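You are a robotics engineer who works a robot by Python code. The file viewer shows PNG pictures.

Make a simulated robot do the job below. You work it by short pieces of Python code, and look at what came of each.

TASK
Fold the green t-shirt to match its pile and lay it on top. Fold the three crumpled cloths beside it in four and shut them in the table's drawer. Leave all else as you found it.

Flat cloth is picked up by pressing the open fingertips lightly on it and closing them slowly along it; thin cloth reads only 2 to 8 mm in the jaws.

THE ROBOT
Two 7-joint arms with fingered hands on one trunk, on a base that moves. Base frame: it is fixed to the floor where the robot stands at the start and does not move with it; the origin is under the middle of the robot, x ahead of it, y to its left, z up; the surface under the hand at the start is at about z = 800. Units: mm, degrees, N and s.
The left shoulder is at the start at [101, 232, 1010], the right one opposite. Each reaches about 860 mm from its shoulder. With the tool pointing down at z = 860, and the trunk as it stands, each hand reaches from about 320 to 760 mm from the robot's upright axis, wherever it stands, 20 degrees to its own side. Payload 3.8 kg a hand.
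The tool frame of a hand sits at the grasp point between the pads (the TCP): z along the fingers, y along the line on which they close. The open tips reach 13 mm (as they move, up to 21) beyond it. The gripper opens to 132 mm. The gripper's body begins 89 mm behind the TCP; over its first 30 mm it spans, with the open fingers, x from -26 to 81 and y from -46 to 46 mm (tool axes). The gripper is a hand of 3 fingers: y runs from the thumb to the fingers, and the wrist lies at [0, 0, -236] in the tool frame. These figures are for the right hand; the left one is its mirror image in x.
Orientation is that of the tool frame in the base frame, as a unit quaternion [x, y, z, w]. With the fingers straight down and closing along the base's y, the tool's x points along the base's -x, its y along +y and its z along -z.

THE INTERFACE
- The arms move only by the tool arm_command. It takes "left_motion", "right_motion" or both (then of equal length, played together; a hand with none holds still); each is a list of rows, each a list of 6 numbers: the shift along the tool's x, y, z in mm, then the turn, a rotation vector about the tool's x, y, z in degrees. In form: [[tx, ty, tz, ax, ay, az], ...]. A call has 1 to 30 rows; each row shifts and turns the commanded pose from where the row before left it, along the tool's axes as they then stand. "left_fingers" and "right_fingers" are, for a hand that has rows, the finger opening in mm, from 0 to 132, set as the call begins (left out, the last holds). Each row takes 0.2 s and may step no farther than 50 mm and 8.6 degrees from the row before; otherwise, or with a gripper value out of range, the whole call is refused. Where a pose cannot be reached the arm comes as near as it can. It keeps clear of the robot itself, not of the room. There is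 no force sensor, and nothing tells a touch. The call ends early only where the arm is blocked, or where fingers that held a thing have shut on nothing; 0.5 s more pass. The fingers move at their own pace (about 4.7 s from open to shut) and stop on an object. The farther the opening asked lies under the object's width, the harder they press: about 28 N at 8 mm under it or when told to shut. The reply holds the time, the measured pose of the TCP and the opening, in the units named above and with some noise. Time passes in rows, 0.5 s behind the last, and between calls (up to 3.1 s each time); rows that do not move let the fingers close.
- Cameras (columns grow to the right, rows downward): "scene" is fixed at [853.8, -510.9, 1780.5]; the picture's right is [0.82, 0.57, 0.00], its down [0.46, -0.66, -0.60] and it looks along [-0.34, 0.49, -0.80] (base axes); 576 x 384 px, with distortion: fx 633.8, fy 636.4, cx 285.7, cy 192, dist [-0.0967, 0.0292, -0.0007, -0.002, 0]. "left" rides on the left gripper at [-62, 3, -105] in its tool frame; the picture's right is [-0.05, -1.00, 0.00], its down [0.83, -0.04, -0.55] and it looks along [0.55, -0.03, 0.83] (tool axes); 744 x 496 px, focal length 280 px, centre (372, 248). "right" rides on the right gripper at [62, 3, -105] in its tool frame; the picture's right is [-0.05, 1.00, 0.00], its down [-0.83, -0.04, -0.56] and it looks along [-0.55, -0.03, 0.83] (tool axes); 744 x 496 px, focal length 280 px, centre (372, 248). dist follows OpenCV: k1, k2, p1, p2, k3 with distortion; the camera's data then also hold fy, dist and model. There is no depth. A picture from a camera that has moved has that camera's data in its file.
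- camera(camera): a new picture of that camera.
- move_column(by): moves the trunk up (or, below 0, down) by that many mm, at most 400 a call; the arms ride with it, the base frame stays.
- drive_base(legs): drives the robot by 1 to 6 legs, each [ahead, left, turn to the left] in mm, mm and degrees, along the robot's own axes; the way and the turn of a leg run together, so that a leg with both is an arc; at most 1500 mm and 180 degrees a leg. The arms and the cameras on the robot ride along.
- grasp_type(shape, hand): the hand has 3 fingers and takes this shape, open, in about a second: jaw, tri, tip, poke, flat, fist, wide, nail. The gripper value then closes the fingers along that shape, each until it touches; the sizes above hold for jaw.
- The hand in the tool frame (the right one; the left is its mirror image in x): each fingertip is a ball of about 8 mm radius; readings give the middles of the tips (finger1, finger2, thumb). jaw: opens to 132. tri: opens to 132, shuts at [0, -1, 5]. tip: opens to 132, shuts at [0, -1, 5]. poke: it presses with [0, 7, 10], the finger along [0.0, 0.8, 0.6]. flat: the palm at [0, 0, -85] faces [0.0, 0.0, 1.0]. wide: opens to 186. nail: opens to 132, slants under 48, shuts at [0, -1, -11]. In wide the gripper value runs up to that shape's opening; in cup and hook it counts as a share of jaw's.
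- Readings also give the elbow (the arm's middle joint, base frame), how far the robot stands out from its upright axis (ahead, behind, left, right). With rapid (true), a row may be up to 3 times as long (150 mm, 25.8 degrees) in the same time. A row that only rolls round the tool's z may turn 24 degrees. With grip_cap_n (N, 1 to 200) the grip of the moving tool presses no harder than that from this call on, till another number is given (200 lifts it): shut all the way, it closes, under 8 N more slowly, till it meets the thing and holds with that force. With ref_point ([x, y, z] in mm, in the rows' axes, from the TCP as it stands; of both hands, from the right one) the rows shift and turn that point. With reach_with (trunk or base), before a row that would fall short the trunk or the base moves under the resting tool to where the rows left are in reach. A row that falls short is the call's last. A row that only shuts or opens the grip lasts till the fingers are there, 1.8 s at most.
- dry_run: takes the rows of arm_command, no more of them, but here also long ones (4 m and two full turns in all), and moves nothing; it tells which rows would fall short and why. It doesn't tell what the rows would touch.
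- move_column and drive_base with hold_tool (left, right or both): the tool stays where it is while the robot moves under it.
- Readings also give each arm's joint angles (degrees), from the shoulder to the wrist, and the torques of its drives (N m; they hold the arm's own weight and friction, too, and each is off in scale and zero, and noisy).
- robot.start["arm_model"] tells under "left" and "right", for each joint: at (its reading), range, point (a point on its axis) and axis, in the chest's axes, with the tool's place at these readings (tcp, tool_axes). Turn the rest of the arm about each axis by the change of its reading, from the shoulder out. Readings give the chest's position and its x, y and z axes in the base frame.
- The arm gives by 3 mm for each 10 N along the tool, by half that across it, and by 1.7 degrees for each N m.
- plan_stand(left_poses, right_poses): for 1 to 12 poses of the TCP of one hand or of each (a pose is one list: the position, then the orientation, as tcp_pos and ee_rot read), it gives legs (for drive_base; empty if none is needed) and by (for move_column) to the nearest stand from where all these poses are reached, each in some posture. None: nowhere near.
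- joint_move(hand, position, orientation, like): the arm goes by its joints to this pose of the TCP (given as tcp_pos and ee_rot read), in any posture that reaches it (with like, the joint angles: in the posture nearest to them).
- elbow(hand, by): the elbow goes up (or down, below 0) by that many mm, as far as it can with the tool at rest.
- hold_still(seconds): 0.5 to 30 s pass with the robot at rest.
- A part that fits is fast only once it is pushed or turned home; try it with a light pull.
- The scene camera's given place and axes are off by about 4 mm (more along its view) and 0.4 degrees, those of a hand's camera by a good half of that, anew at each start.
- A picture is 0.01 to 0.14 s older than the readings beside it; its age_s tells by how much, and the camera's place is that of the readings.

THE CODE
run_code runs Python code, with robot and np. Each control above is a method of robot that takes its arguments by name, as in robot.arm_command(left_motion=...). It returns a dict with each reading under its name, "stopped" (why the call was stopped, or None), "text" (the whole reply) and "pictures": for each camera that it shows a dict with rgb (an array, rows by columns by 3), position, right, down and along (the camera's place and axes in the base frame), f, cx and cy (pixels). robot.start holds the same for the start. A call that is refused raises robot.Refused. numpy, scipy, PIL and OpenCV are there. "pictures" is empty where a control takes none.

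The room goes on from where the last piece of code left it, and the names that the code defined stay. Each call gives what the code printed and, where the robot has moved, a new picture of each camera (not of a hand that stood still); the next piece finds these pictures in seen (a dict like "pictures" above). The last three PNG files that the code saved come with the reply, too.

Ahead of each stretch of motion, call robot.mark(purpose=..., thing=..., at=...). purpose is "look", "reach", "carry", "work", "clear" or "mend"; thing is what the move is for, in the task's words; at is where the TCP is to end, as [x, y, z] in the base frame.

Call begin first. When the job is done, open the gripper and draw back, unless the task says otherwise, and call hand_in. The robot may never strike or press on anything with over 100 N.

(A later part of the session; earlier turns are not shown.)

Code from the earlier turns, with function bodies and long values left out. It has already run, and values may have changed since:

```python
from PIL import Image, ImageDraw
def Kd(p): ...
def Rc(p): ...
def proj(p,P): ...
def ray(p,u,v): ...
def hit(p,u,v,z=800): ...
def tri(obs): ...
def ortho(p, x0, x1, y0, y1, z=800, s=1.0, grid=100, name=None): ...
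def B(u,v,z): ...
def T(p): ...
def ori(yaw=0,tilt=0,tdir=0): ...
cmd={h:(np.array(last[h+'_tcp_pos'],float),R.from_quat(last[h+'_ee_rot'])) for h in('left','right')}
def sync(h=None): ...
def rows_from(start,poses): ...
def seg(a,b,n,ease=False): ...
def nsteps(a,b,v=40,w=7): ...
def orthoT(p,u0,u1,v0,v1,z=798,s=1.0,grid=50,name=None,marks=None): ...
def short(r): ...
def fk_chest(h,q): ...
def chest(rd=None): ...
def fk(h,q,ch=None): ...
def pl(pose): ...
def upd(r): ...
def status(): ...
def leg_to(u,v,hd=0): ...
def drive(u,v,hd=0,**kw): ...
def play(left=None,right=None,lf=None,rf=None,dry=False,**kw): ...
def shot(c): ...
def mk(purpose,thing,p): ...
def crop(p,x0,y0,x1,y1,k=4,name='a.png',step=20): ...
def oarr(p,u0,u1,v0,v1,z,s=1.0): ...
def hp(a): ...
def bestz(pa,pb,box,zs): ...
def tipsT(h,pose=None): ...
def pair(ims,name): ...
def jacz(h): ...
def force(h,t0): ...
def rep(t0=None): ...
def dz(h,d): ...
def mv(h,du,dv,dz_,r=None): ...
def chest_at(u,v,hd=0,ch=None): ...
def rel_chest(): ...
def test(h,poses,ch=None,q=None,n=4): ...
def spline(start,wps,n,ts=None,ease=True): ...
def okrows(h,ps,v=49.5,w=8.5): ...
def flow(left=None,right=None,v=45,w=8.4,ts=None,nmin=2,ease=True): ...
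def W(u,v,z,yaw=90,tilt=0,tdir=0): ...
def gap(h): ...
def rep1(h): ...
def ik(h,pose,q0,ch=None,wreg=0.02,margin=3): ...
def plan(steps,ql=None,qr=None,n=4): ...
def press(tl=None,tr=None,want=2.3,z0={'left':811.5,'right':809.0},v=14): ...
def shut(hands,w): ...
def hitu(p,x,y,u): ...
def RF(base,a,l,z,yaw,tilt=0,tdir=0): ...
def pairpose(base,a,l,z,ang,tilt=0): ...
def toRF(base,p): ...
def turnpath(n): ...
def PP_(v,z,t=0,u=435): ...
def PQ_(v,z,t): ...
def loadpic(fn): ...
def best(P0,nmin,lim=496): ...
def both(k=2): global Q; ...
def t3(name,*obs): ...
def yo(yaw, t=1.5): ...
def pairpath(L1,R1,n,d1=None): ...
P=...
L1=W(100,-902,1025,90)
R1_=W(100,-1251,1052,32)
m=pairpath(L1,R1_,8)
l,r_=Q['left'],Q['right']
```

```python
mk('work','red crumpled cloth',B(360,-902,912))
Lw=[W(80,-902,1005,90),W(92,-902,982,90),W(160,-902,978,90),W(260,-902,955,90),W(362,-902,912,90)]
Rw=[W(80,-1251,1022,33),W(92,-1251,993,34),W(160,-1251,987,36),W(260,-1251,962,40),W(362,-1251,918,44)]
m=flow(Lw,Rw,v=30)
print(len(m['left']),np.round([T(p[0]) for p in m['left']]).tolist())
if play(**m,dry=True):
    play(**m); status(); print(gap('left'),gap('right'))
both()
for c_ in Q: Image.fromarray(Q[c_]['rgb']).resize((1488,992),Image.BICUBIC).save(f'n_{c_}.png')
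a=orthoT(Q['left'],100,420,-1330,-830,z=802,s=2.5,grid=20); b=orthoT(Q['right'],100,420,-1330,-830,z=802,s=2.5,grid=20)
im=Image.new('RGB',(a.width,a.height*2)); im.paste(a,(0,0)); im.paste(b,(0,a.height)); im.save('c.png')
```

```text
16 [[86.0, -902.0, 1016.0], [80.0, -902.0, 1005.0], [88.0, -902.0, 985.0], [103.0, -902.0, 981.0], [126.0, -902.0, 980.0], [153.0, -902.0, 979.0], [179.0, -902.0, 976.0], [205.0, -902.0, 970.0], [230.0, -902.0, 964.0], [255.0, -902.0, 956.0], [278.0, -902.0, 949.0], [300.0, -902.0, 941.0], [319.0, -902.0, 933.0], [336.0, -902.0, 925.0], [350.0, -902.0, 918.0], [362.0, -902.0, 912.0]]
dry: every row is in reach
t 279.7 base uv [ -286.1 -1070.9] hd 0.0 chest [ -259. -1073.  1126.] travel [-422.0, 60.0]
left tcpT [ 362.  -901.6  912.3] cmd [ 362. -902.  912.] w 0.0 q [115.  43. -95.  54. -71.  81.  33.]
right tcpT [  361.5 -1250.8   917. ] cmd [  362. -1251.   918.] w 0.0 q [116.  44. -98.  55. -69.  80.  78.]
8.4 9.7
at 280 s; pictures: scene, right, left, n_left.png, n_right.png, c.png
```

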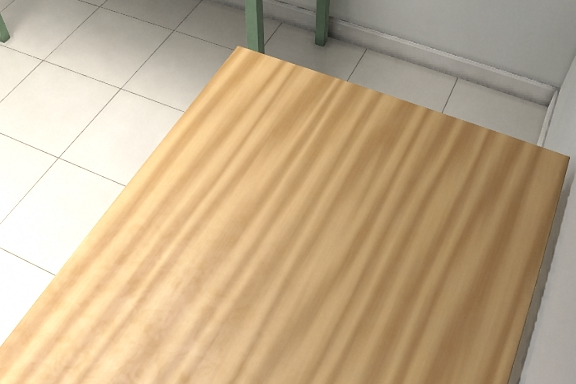

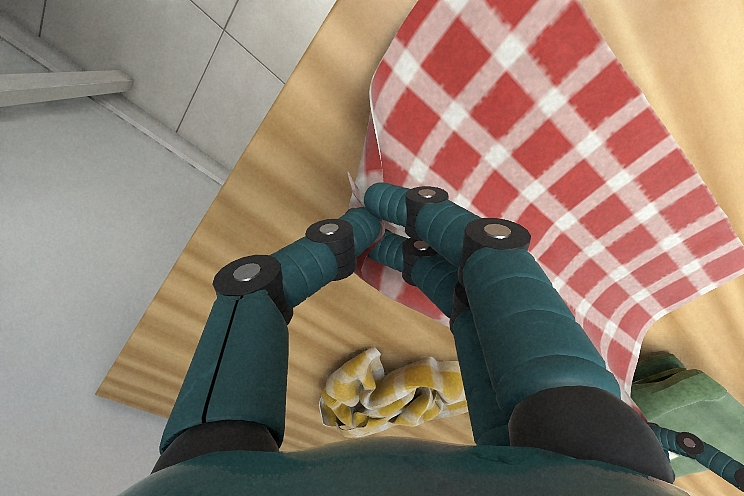

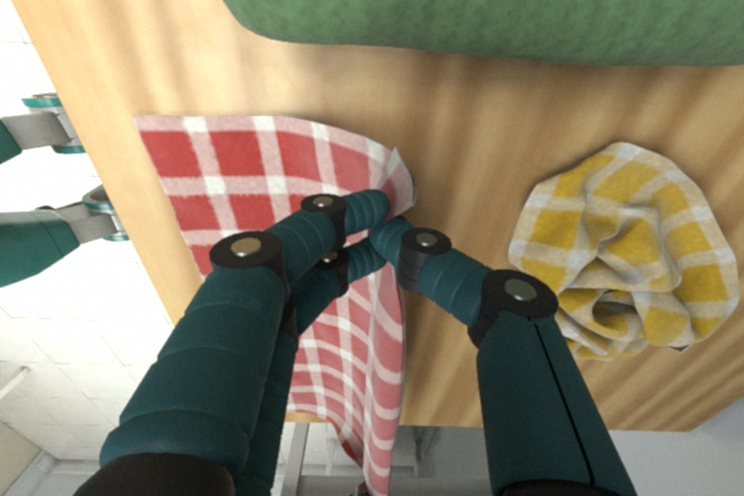

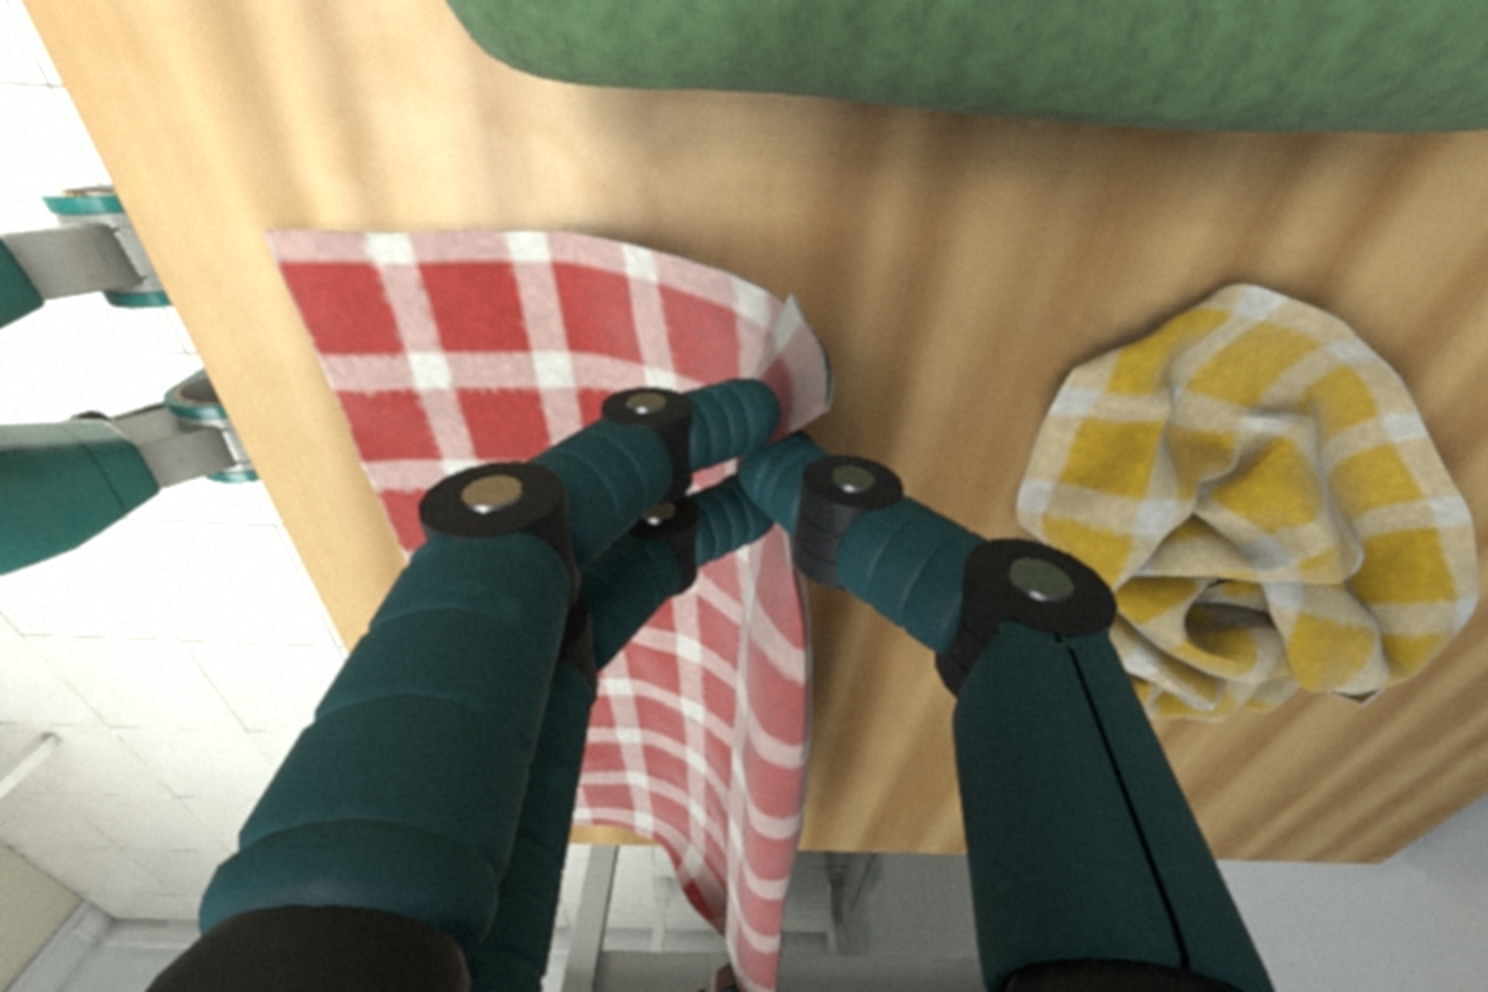

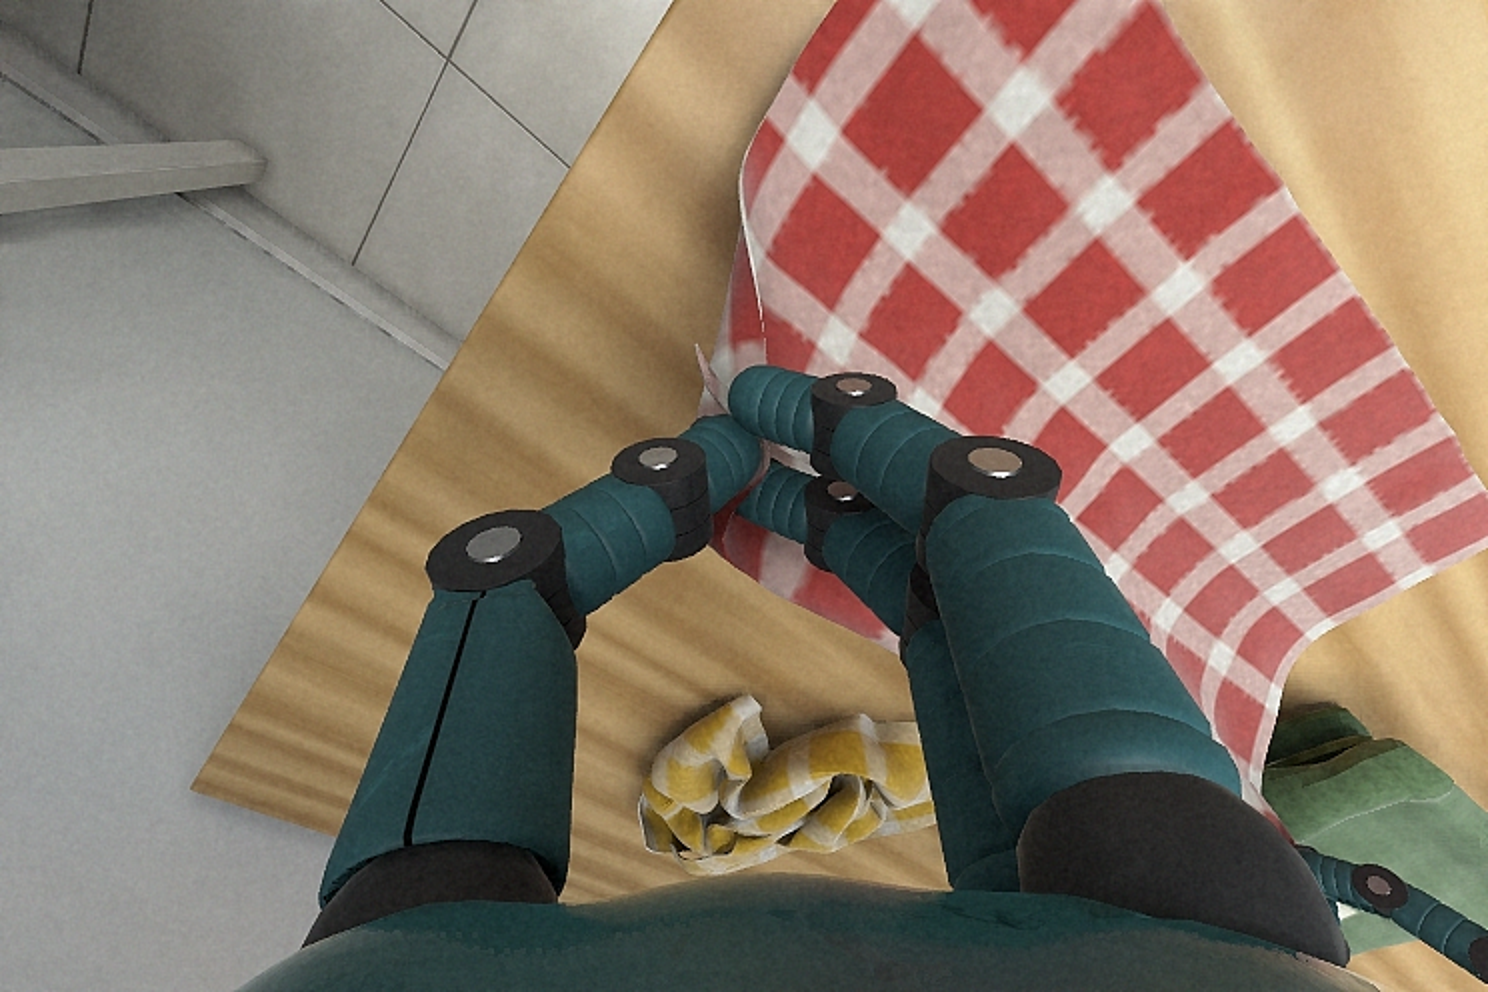

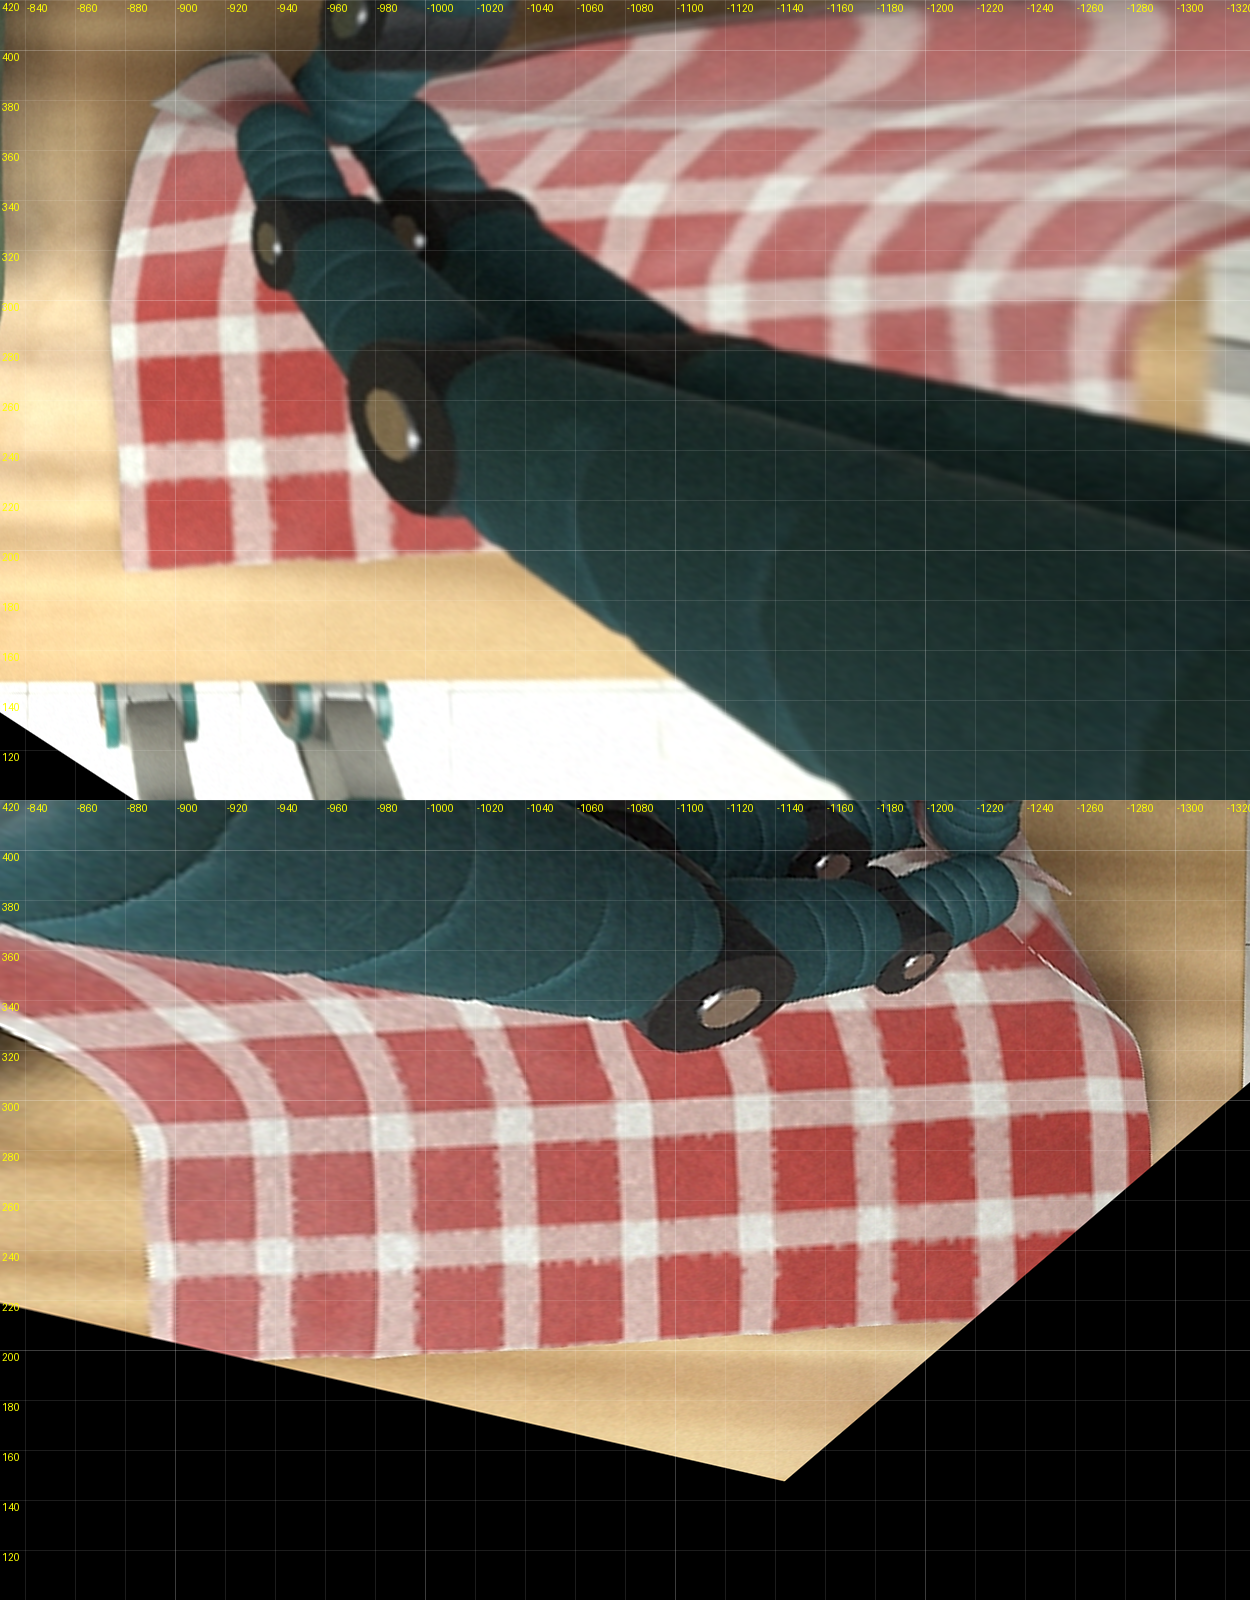

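```python
R9=dict(Q)
mk('work','red crumpled cloth',B(245,-902,822))
Lw=[W(328,-902,897,92),W(283,-902,868,93),W(250,-902,828,93)]
Rw=[W(335,-1253,905,46),W(290,-1256,872,48),W(255,-1258,828,48)]
m=flow(Lw,Rw,v=22)
if play(**m,dry=True):
    play(**m); status(); print(gap('left'),gap('right'))
both()
def dual(u0,u1,v0,v1,z=803,s=2.5,name='c.png',grid=20):
    a=orthoT(Q['left'],u0,u1,v0,v1,z=z,s=s,grid=grid); b=orthoT(Q['right'],u0,u1,v0,v1,z=z,s=s,grid=grid)
    if a.width>a.height:
        im=Image.new('RGB',(a.width,a.height*2)); im.paste(a,(0,0)); im.paste(b,(0,a.height)); im.save(name)
    else: pair([a,b],name)
for c_ in Q: Image.fromarray(Q[c_]['rgb']).resize((1488,992),Image.BICUBIC).save(f'n_{c_}.png')
dual(140,400,-1330,-830)
```

```text
dry: every row is in reach
t 282.0 base uv [ -286.1 -1070.9] hd 0.0 chest [ -259. -1073.  1126.] travel [-422.0, 60.0]
left tcpT [ 249.9 -902.2  828.6] cmd [ 250. -902.  828.] w 0.0 q [ 111.   57. -101.   92.  -80.   66.   59.]
right tcpT [  254.4 -1258.2   827.5] cmd [  255. -1258.   828.] w 0.0 q [ 112.   57. -104.   91.  -78.   65.   95.]
8.4 10.2
at 282 s; pictures: scene, right, left, n_left.png, n_right.png, c.png
```

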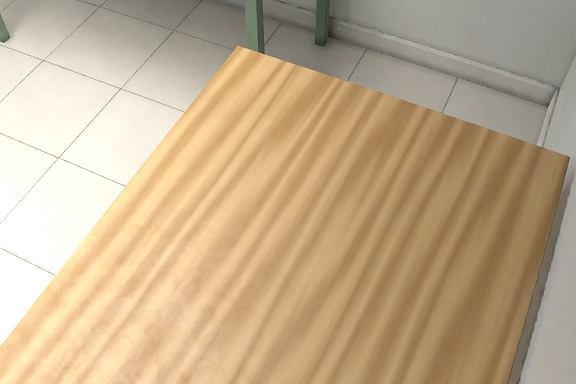

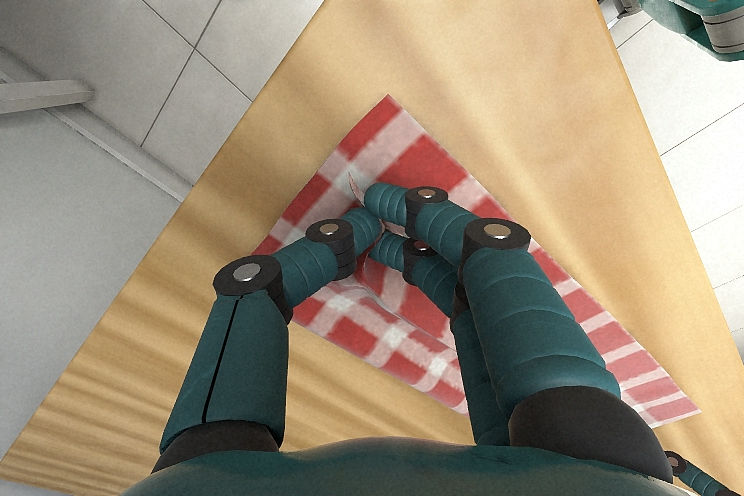

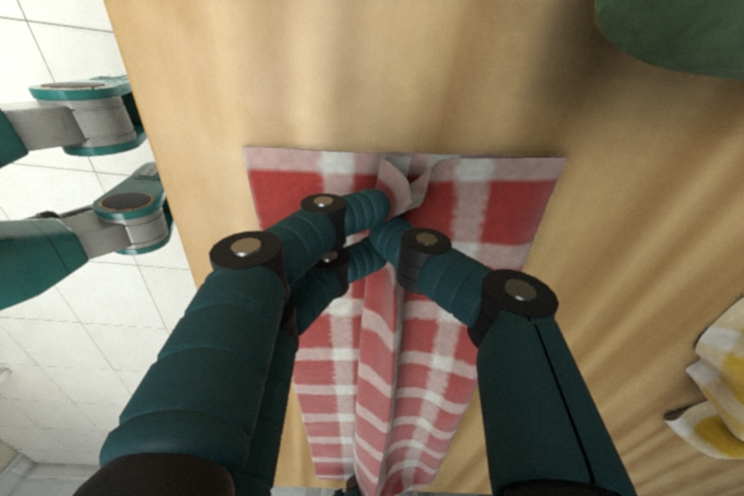

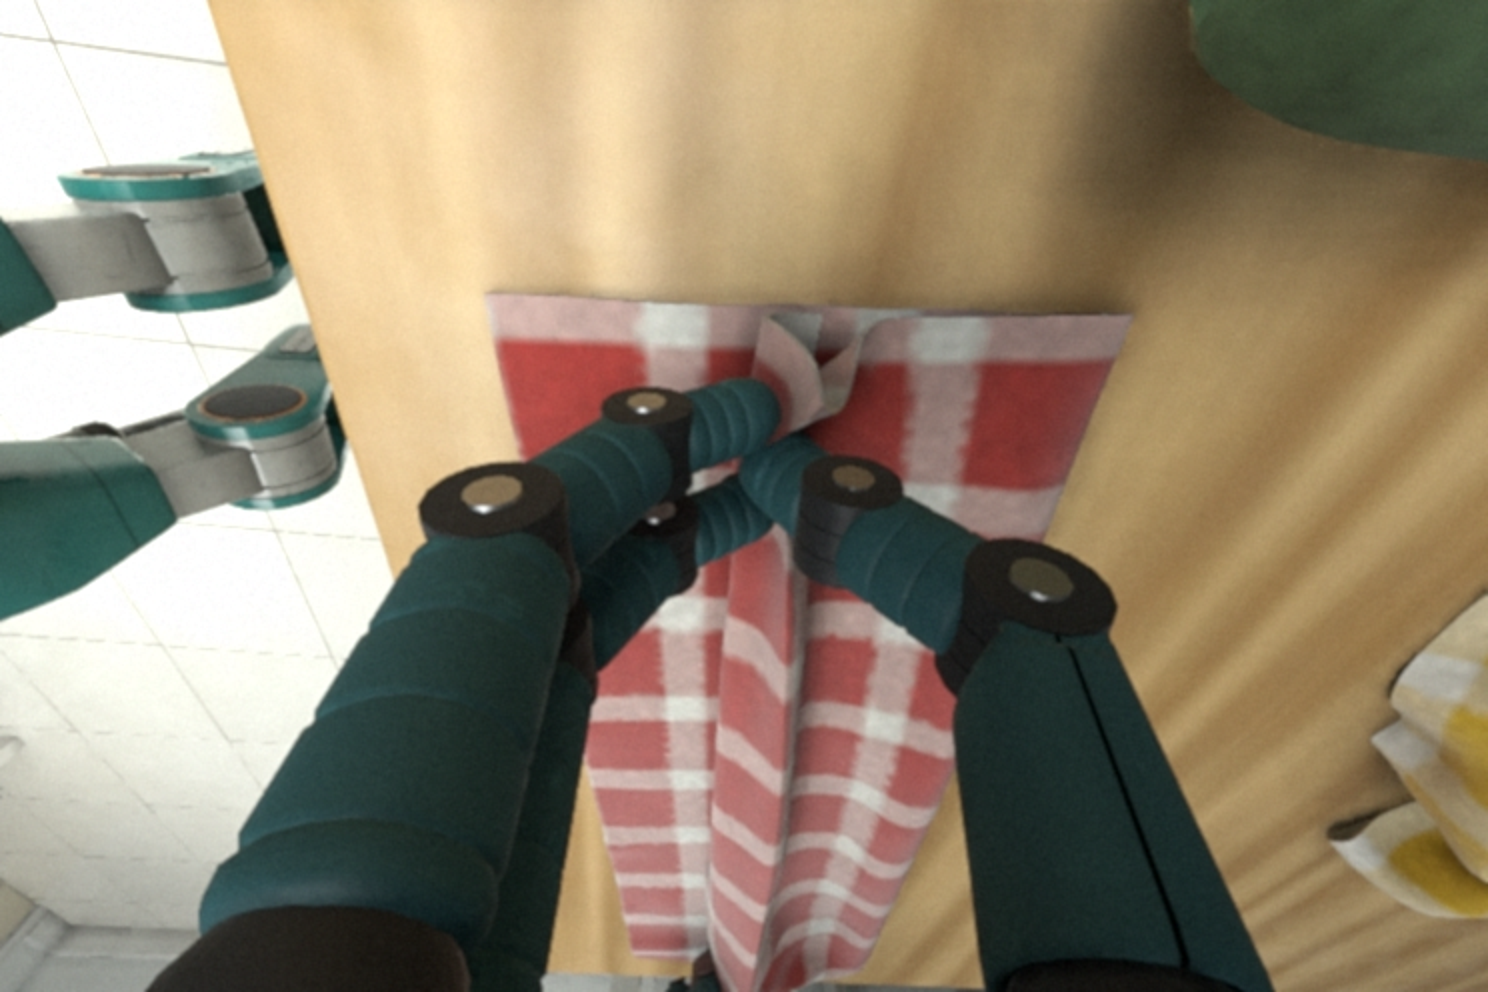

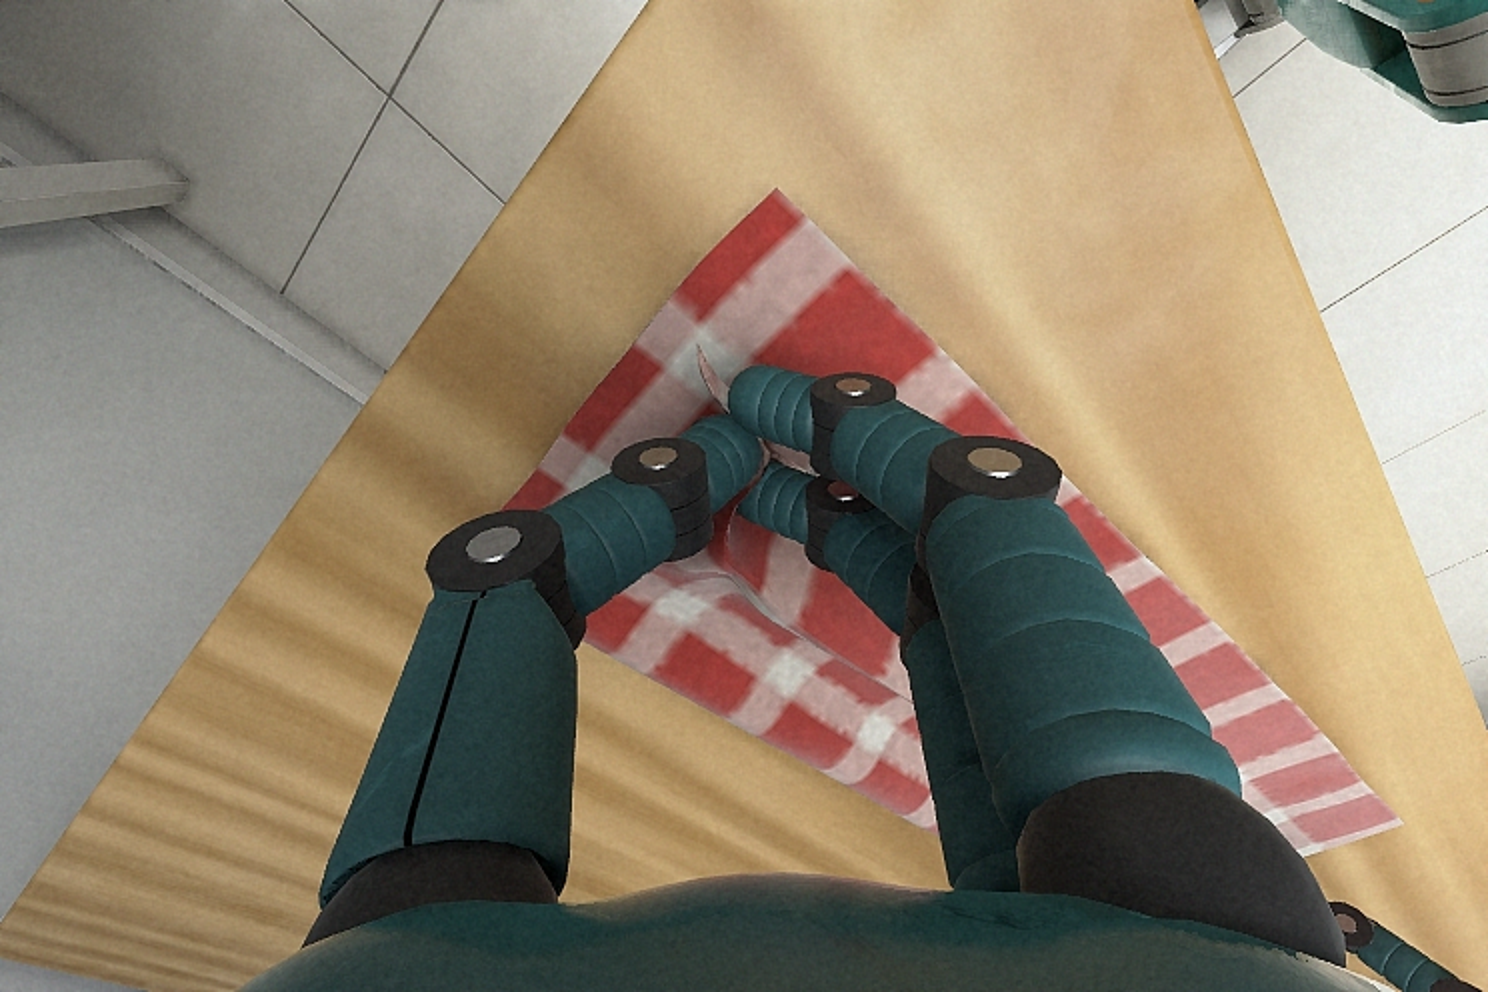

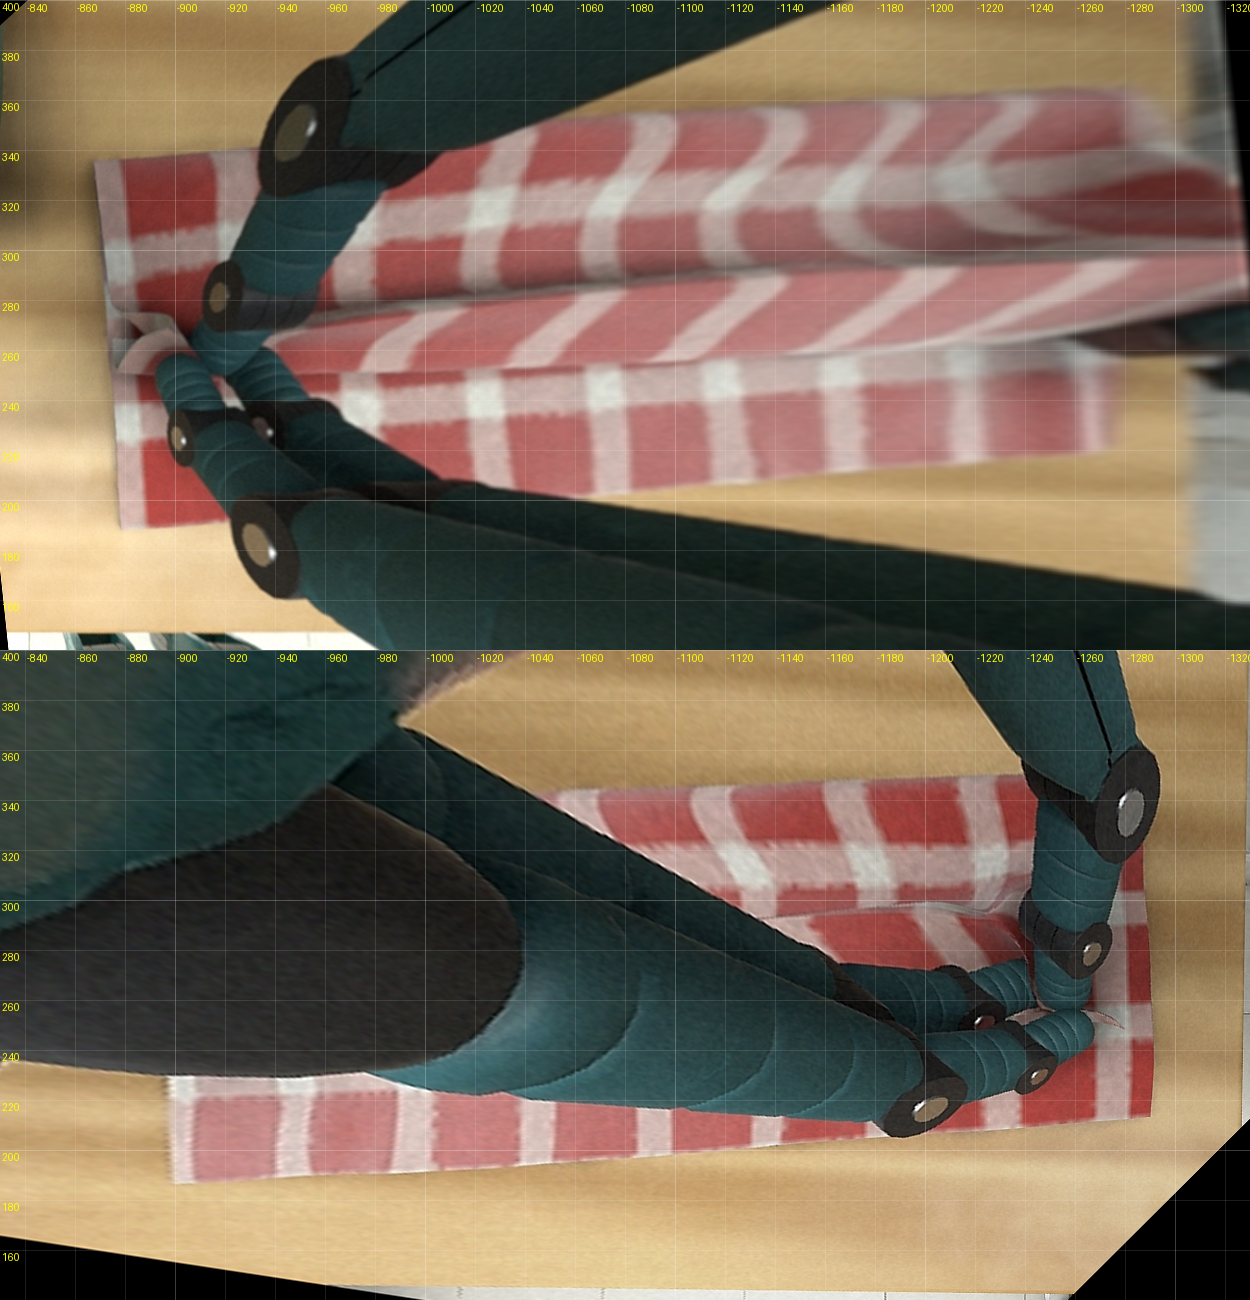

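```python
R10=dict(Q)
L1=(B(240,-901,845),ori(93,30,183)); R1_=(B(243,-1259,845),ori(48,30,183))
m=flow([(B(249,-902,842),ori(93,12,183)),L1],[(B(253,-1258,842),ori(48,12,183)),R1_],v=22)
if play(**m,dry=True):
    play(**m); status(); print(gap('left'),gap('right'))
both()
crop(Q['left'],200,100,600,496,k=3,name='a.png');crop(Q['right'],200,100,600,496,k=3,name='b.png')
dual(140,400,-1330,-830)
```

```text
dry: every row is in reach
t 284.2 base uv [ -286.1 -1070.9] hd 0.0 chest [ -259. -1073.  1126.] travel [-422.0, 60.0]
left tcpT [ 241.1 -900.8  845.4] cmd [ 240. -901.  845.] w 0.0 q [106.  41. -97.  53. -57.  97.  34.]
right tcpT [  242.4 -1258.4   844.8] cmd [  243. -1259.   845.] w 0.0 q [ 107.   40. -100.   52.  -57.   98.   72.]
8.4 9.7
at 284 s; pictures: scene, right, left, a.png, b.png, c.png
```

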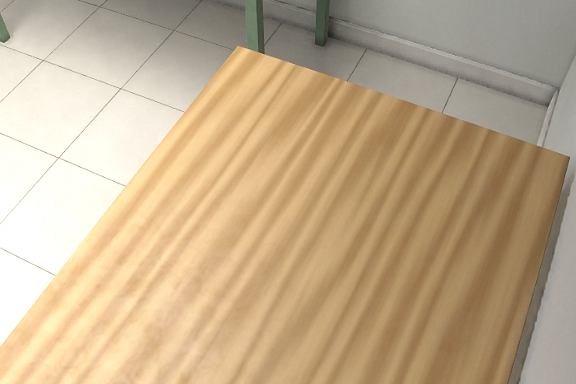

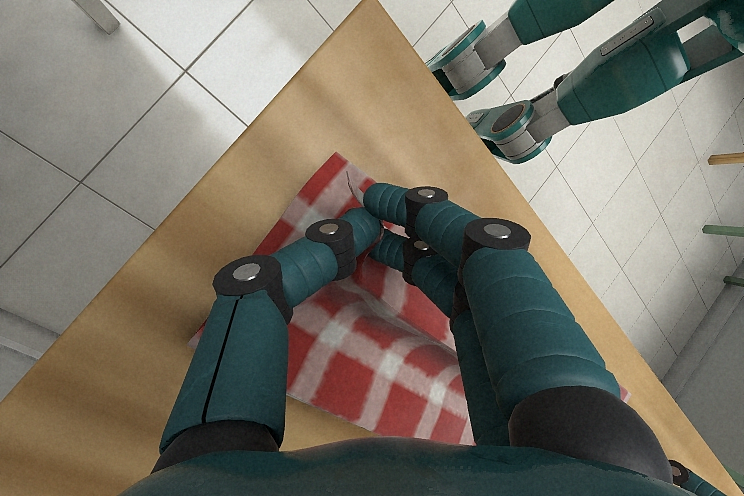

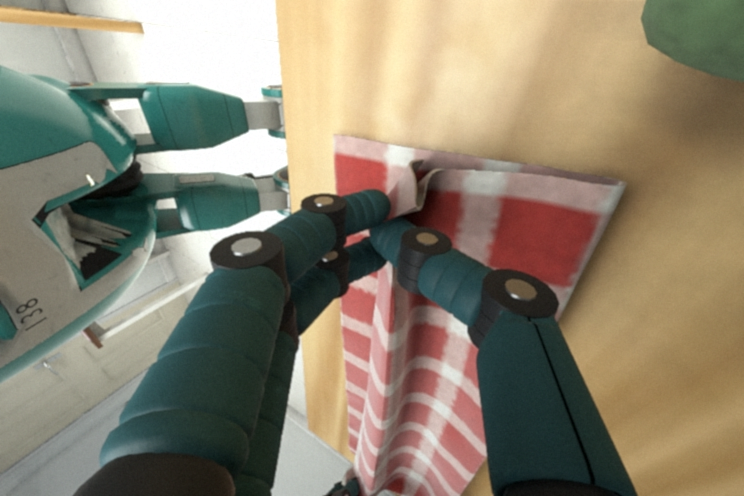

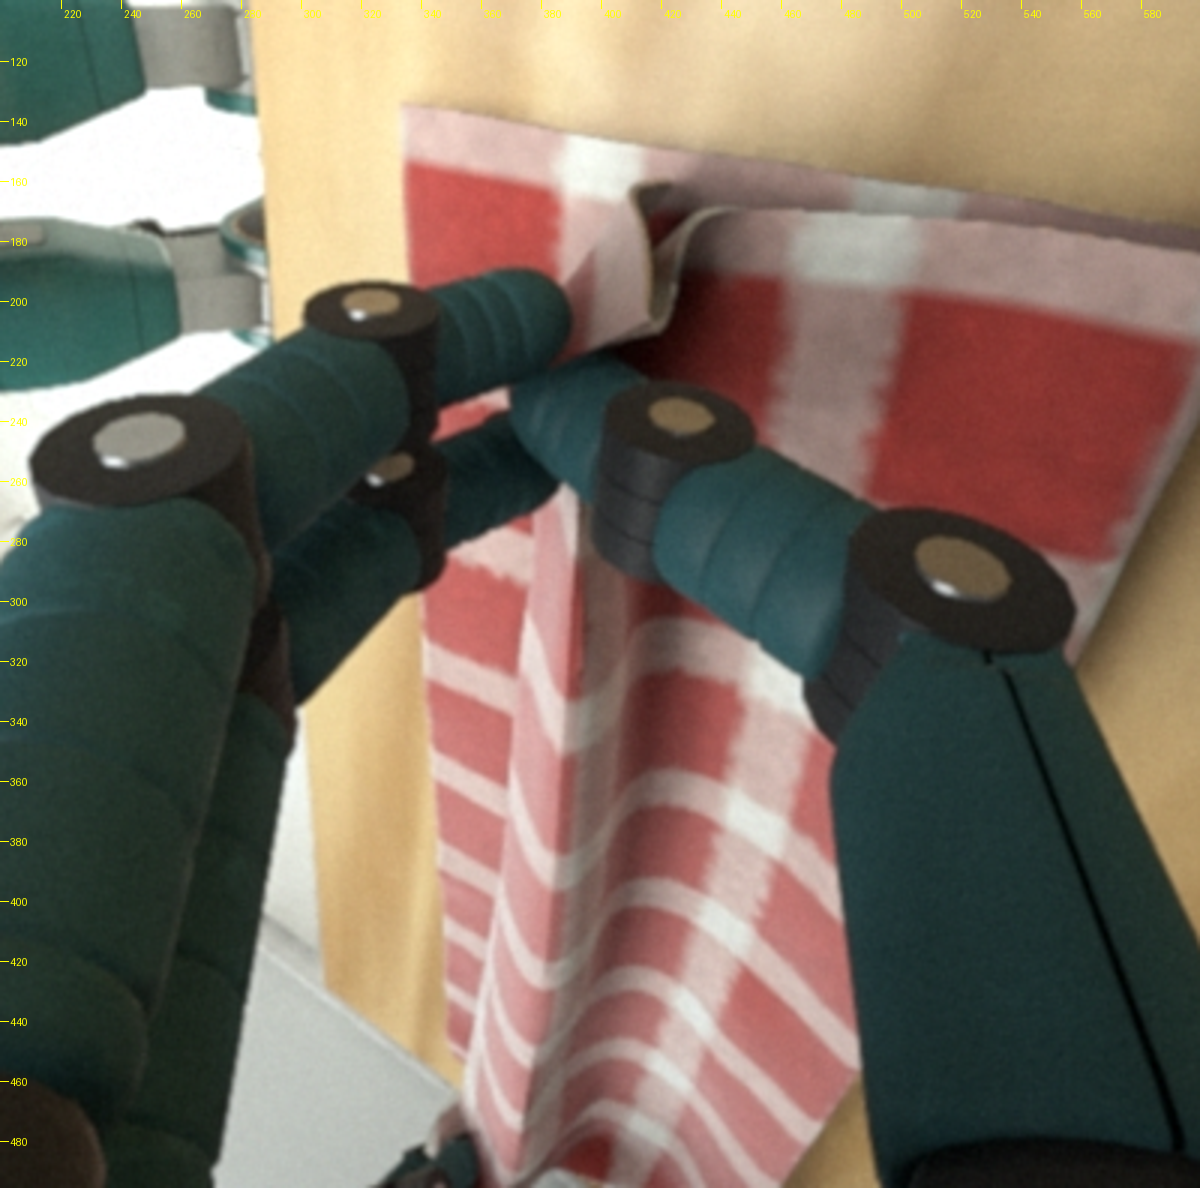

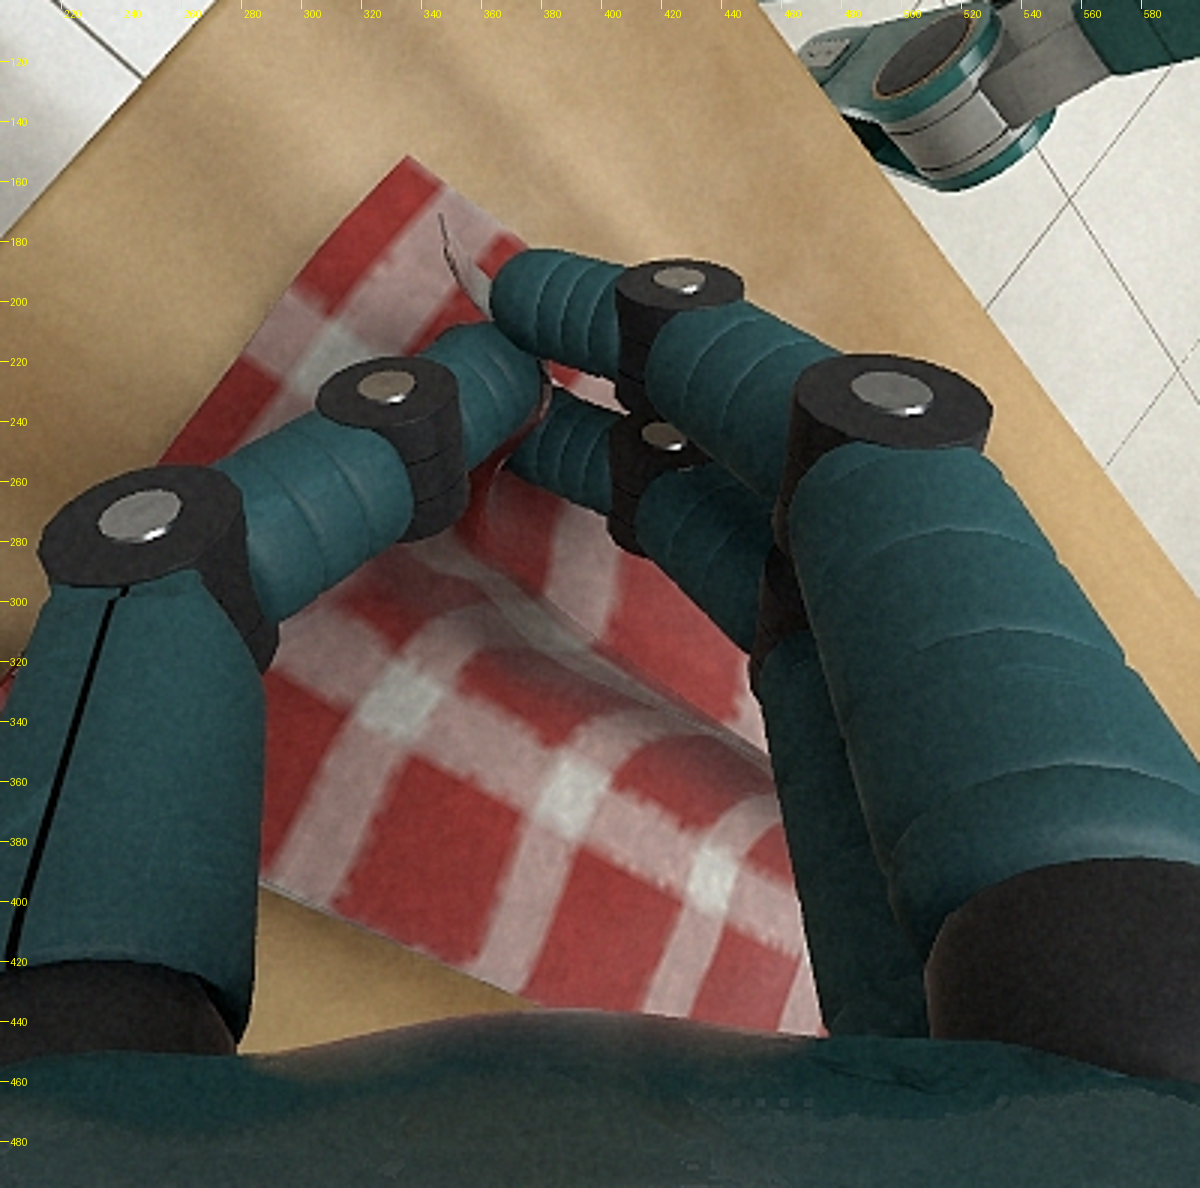

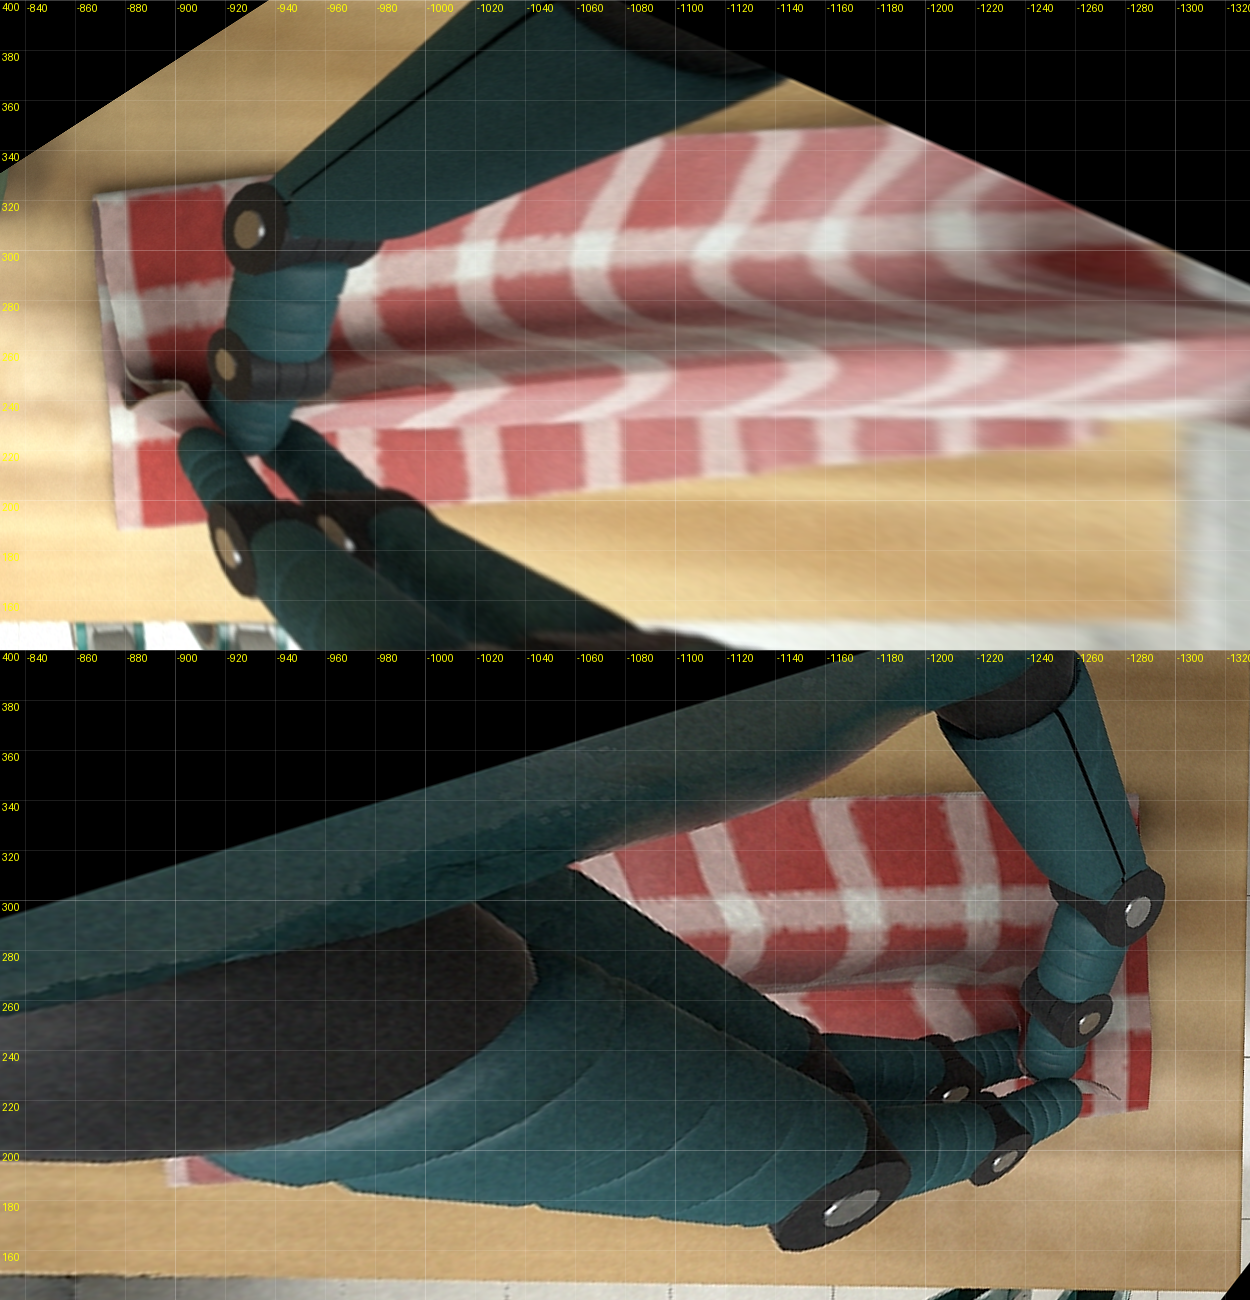

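```python
R11=dict(Q)
L1=(B(262,-901,822),ori(93,30,183)); R1_=(B(270,-1258,822),ori(48,30,183))
m=flow([(B(249,-901,832),ori(93,30,183)),L1],[(B(254,-1259,832),ori(48,30,183)),R1_],v=12)
play(**m); status(); print(gap('left'),gap('right'))
both()
crop(Q['left'],200,100,640,496,k=3,name='a.png');crop(Q['right'],200,100,600,496,k=3,name='b.png')
dual(140,400,-1330,-830)
```

```text
t 285.5 base uv [ -286.1 -1070.9] hd 0.0 chest [ -259. -1074.  1126.] travel [-422.0, 60.0]
left tcpT [ 262.5 -900.6  821.8] cmd [ 262. -901.  822.] w 0.0 q [103.  33. -97.  38. -58. 100.  26.]
right tcpT [  269.8 -1257.6   821.4] cmd [  270. -1258.   822.] w 0.0 q [ 104.   30. -101.   30.  -58.  102.   62.]
8.4 9.7
at 286 s; pictures: scene, right, left, a.png, b.png, c.png
```

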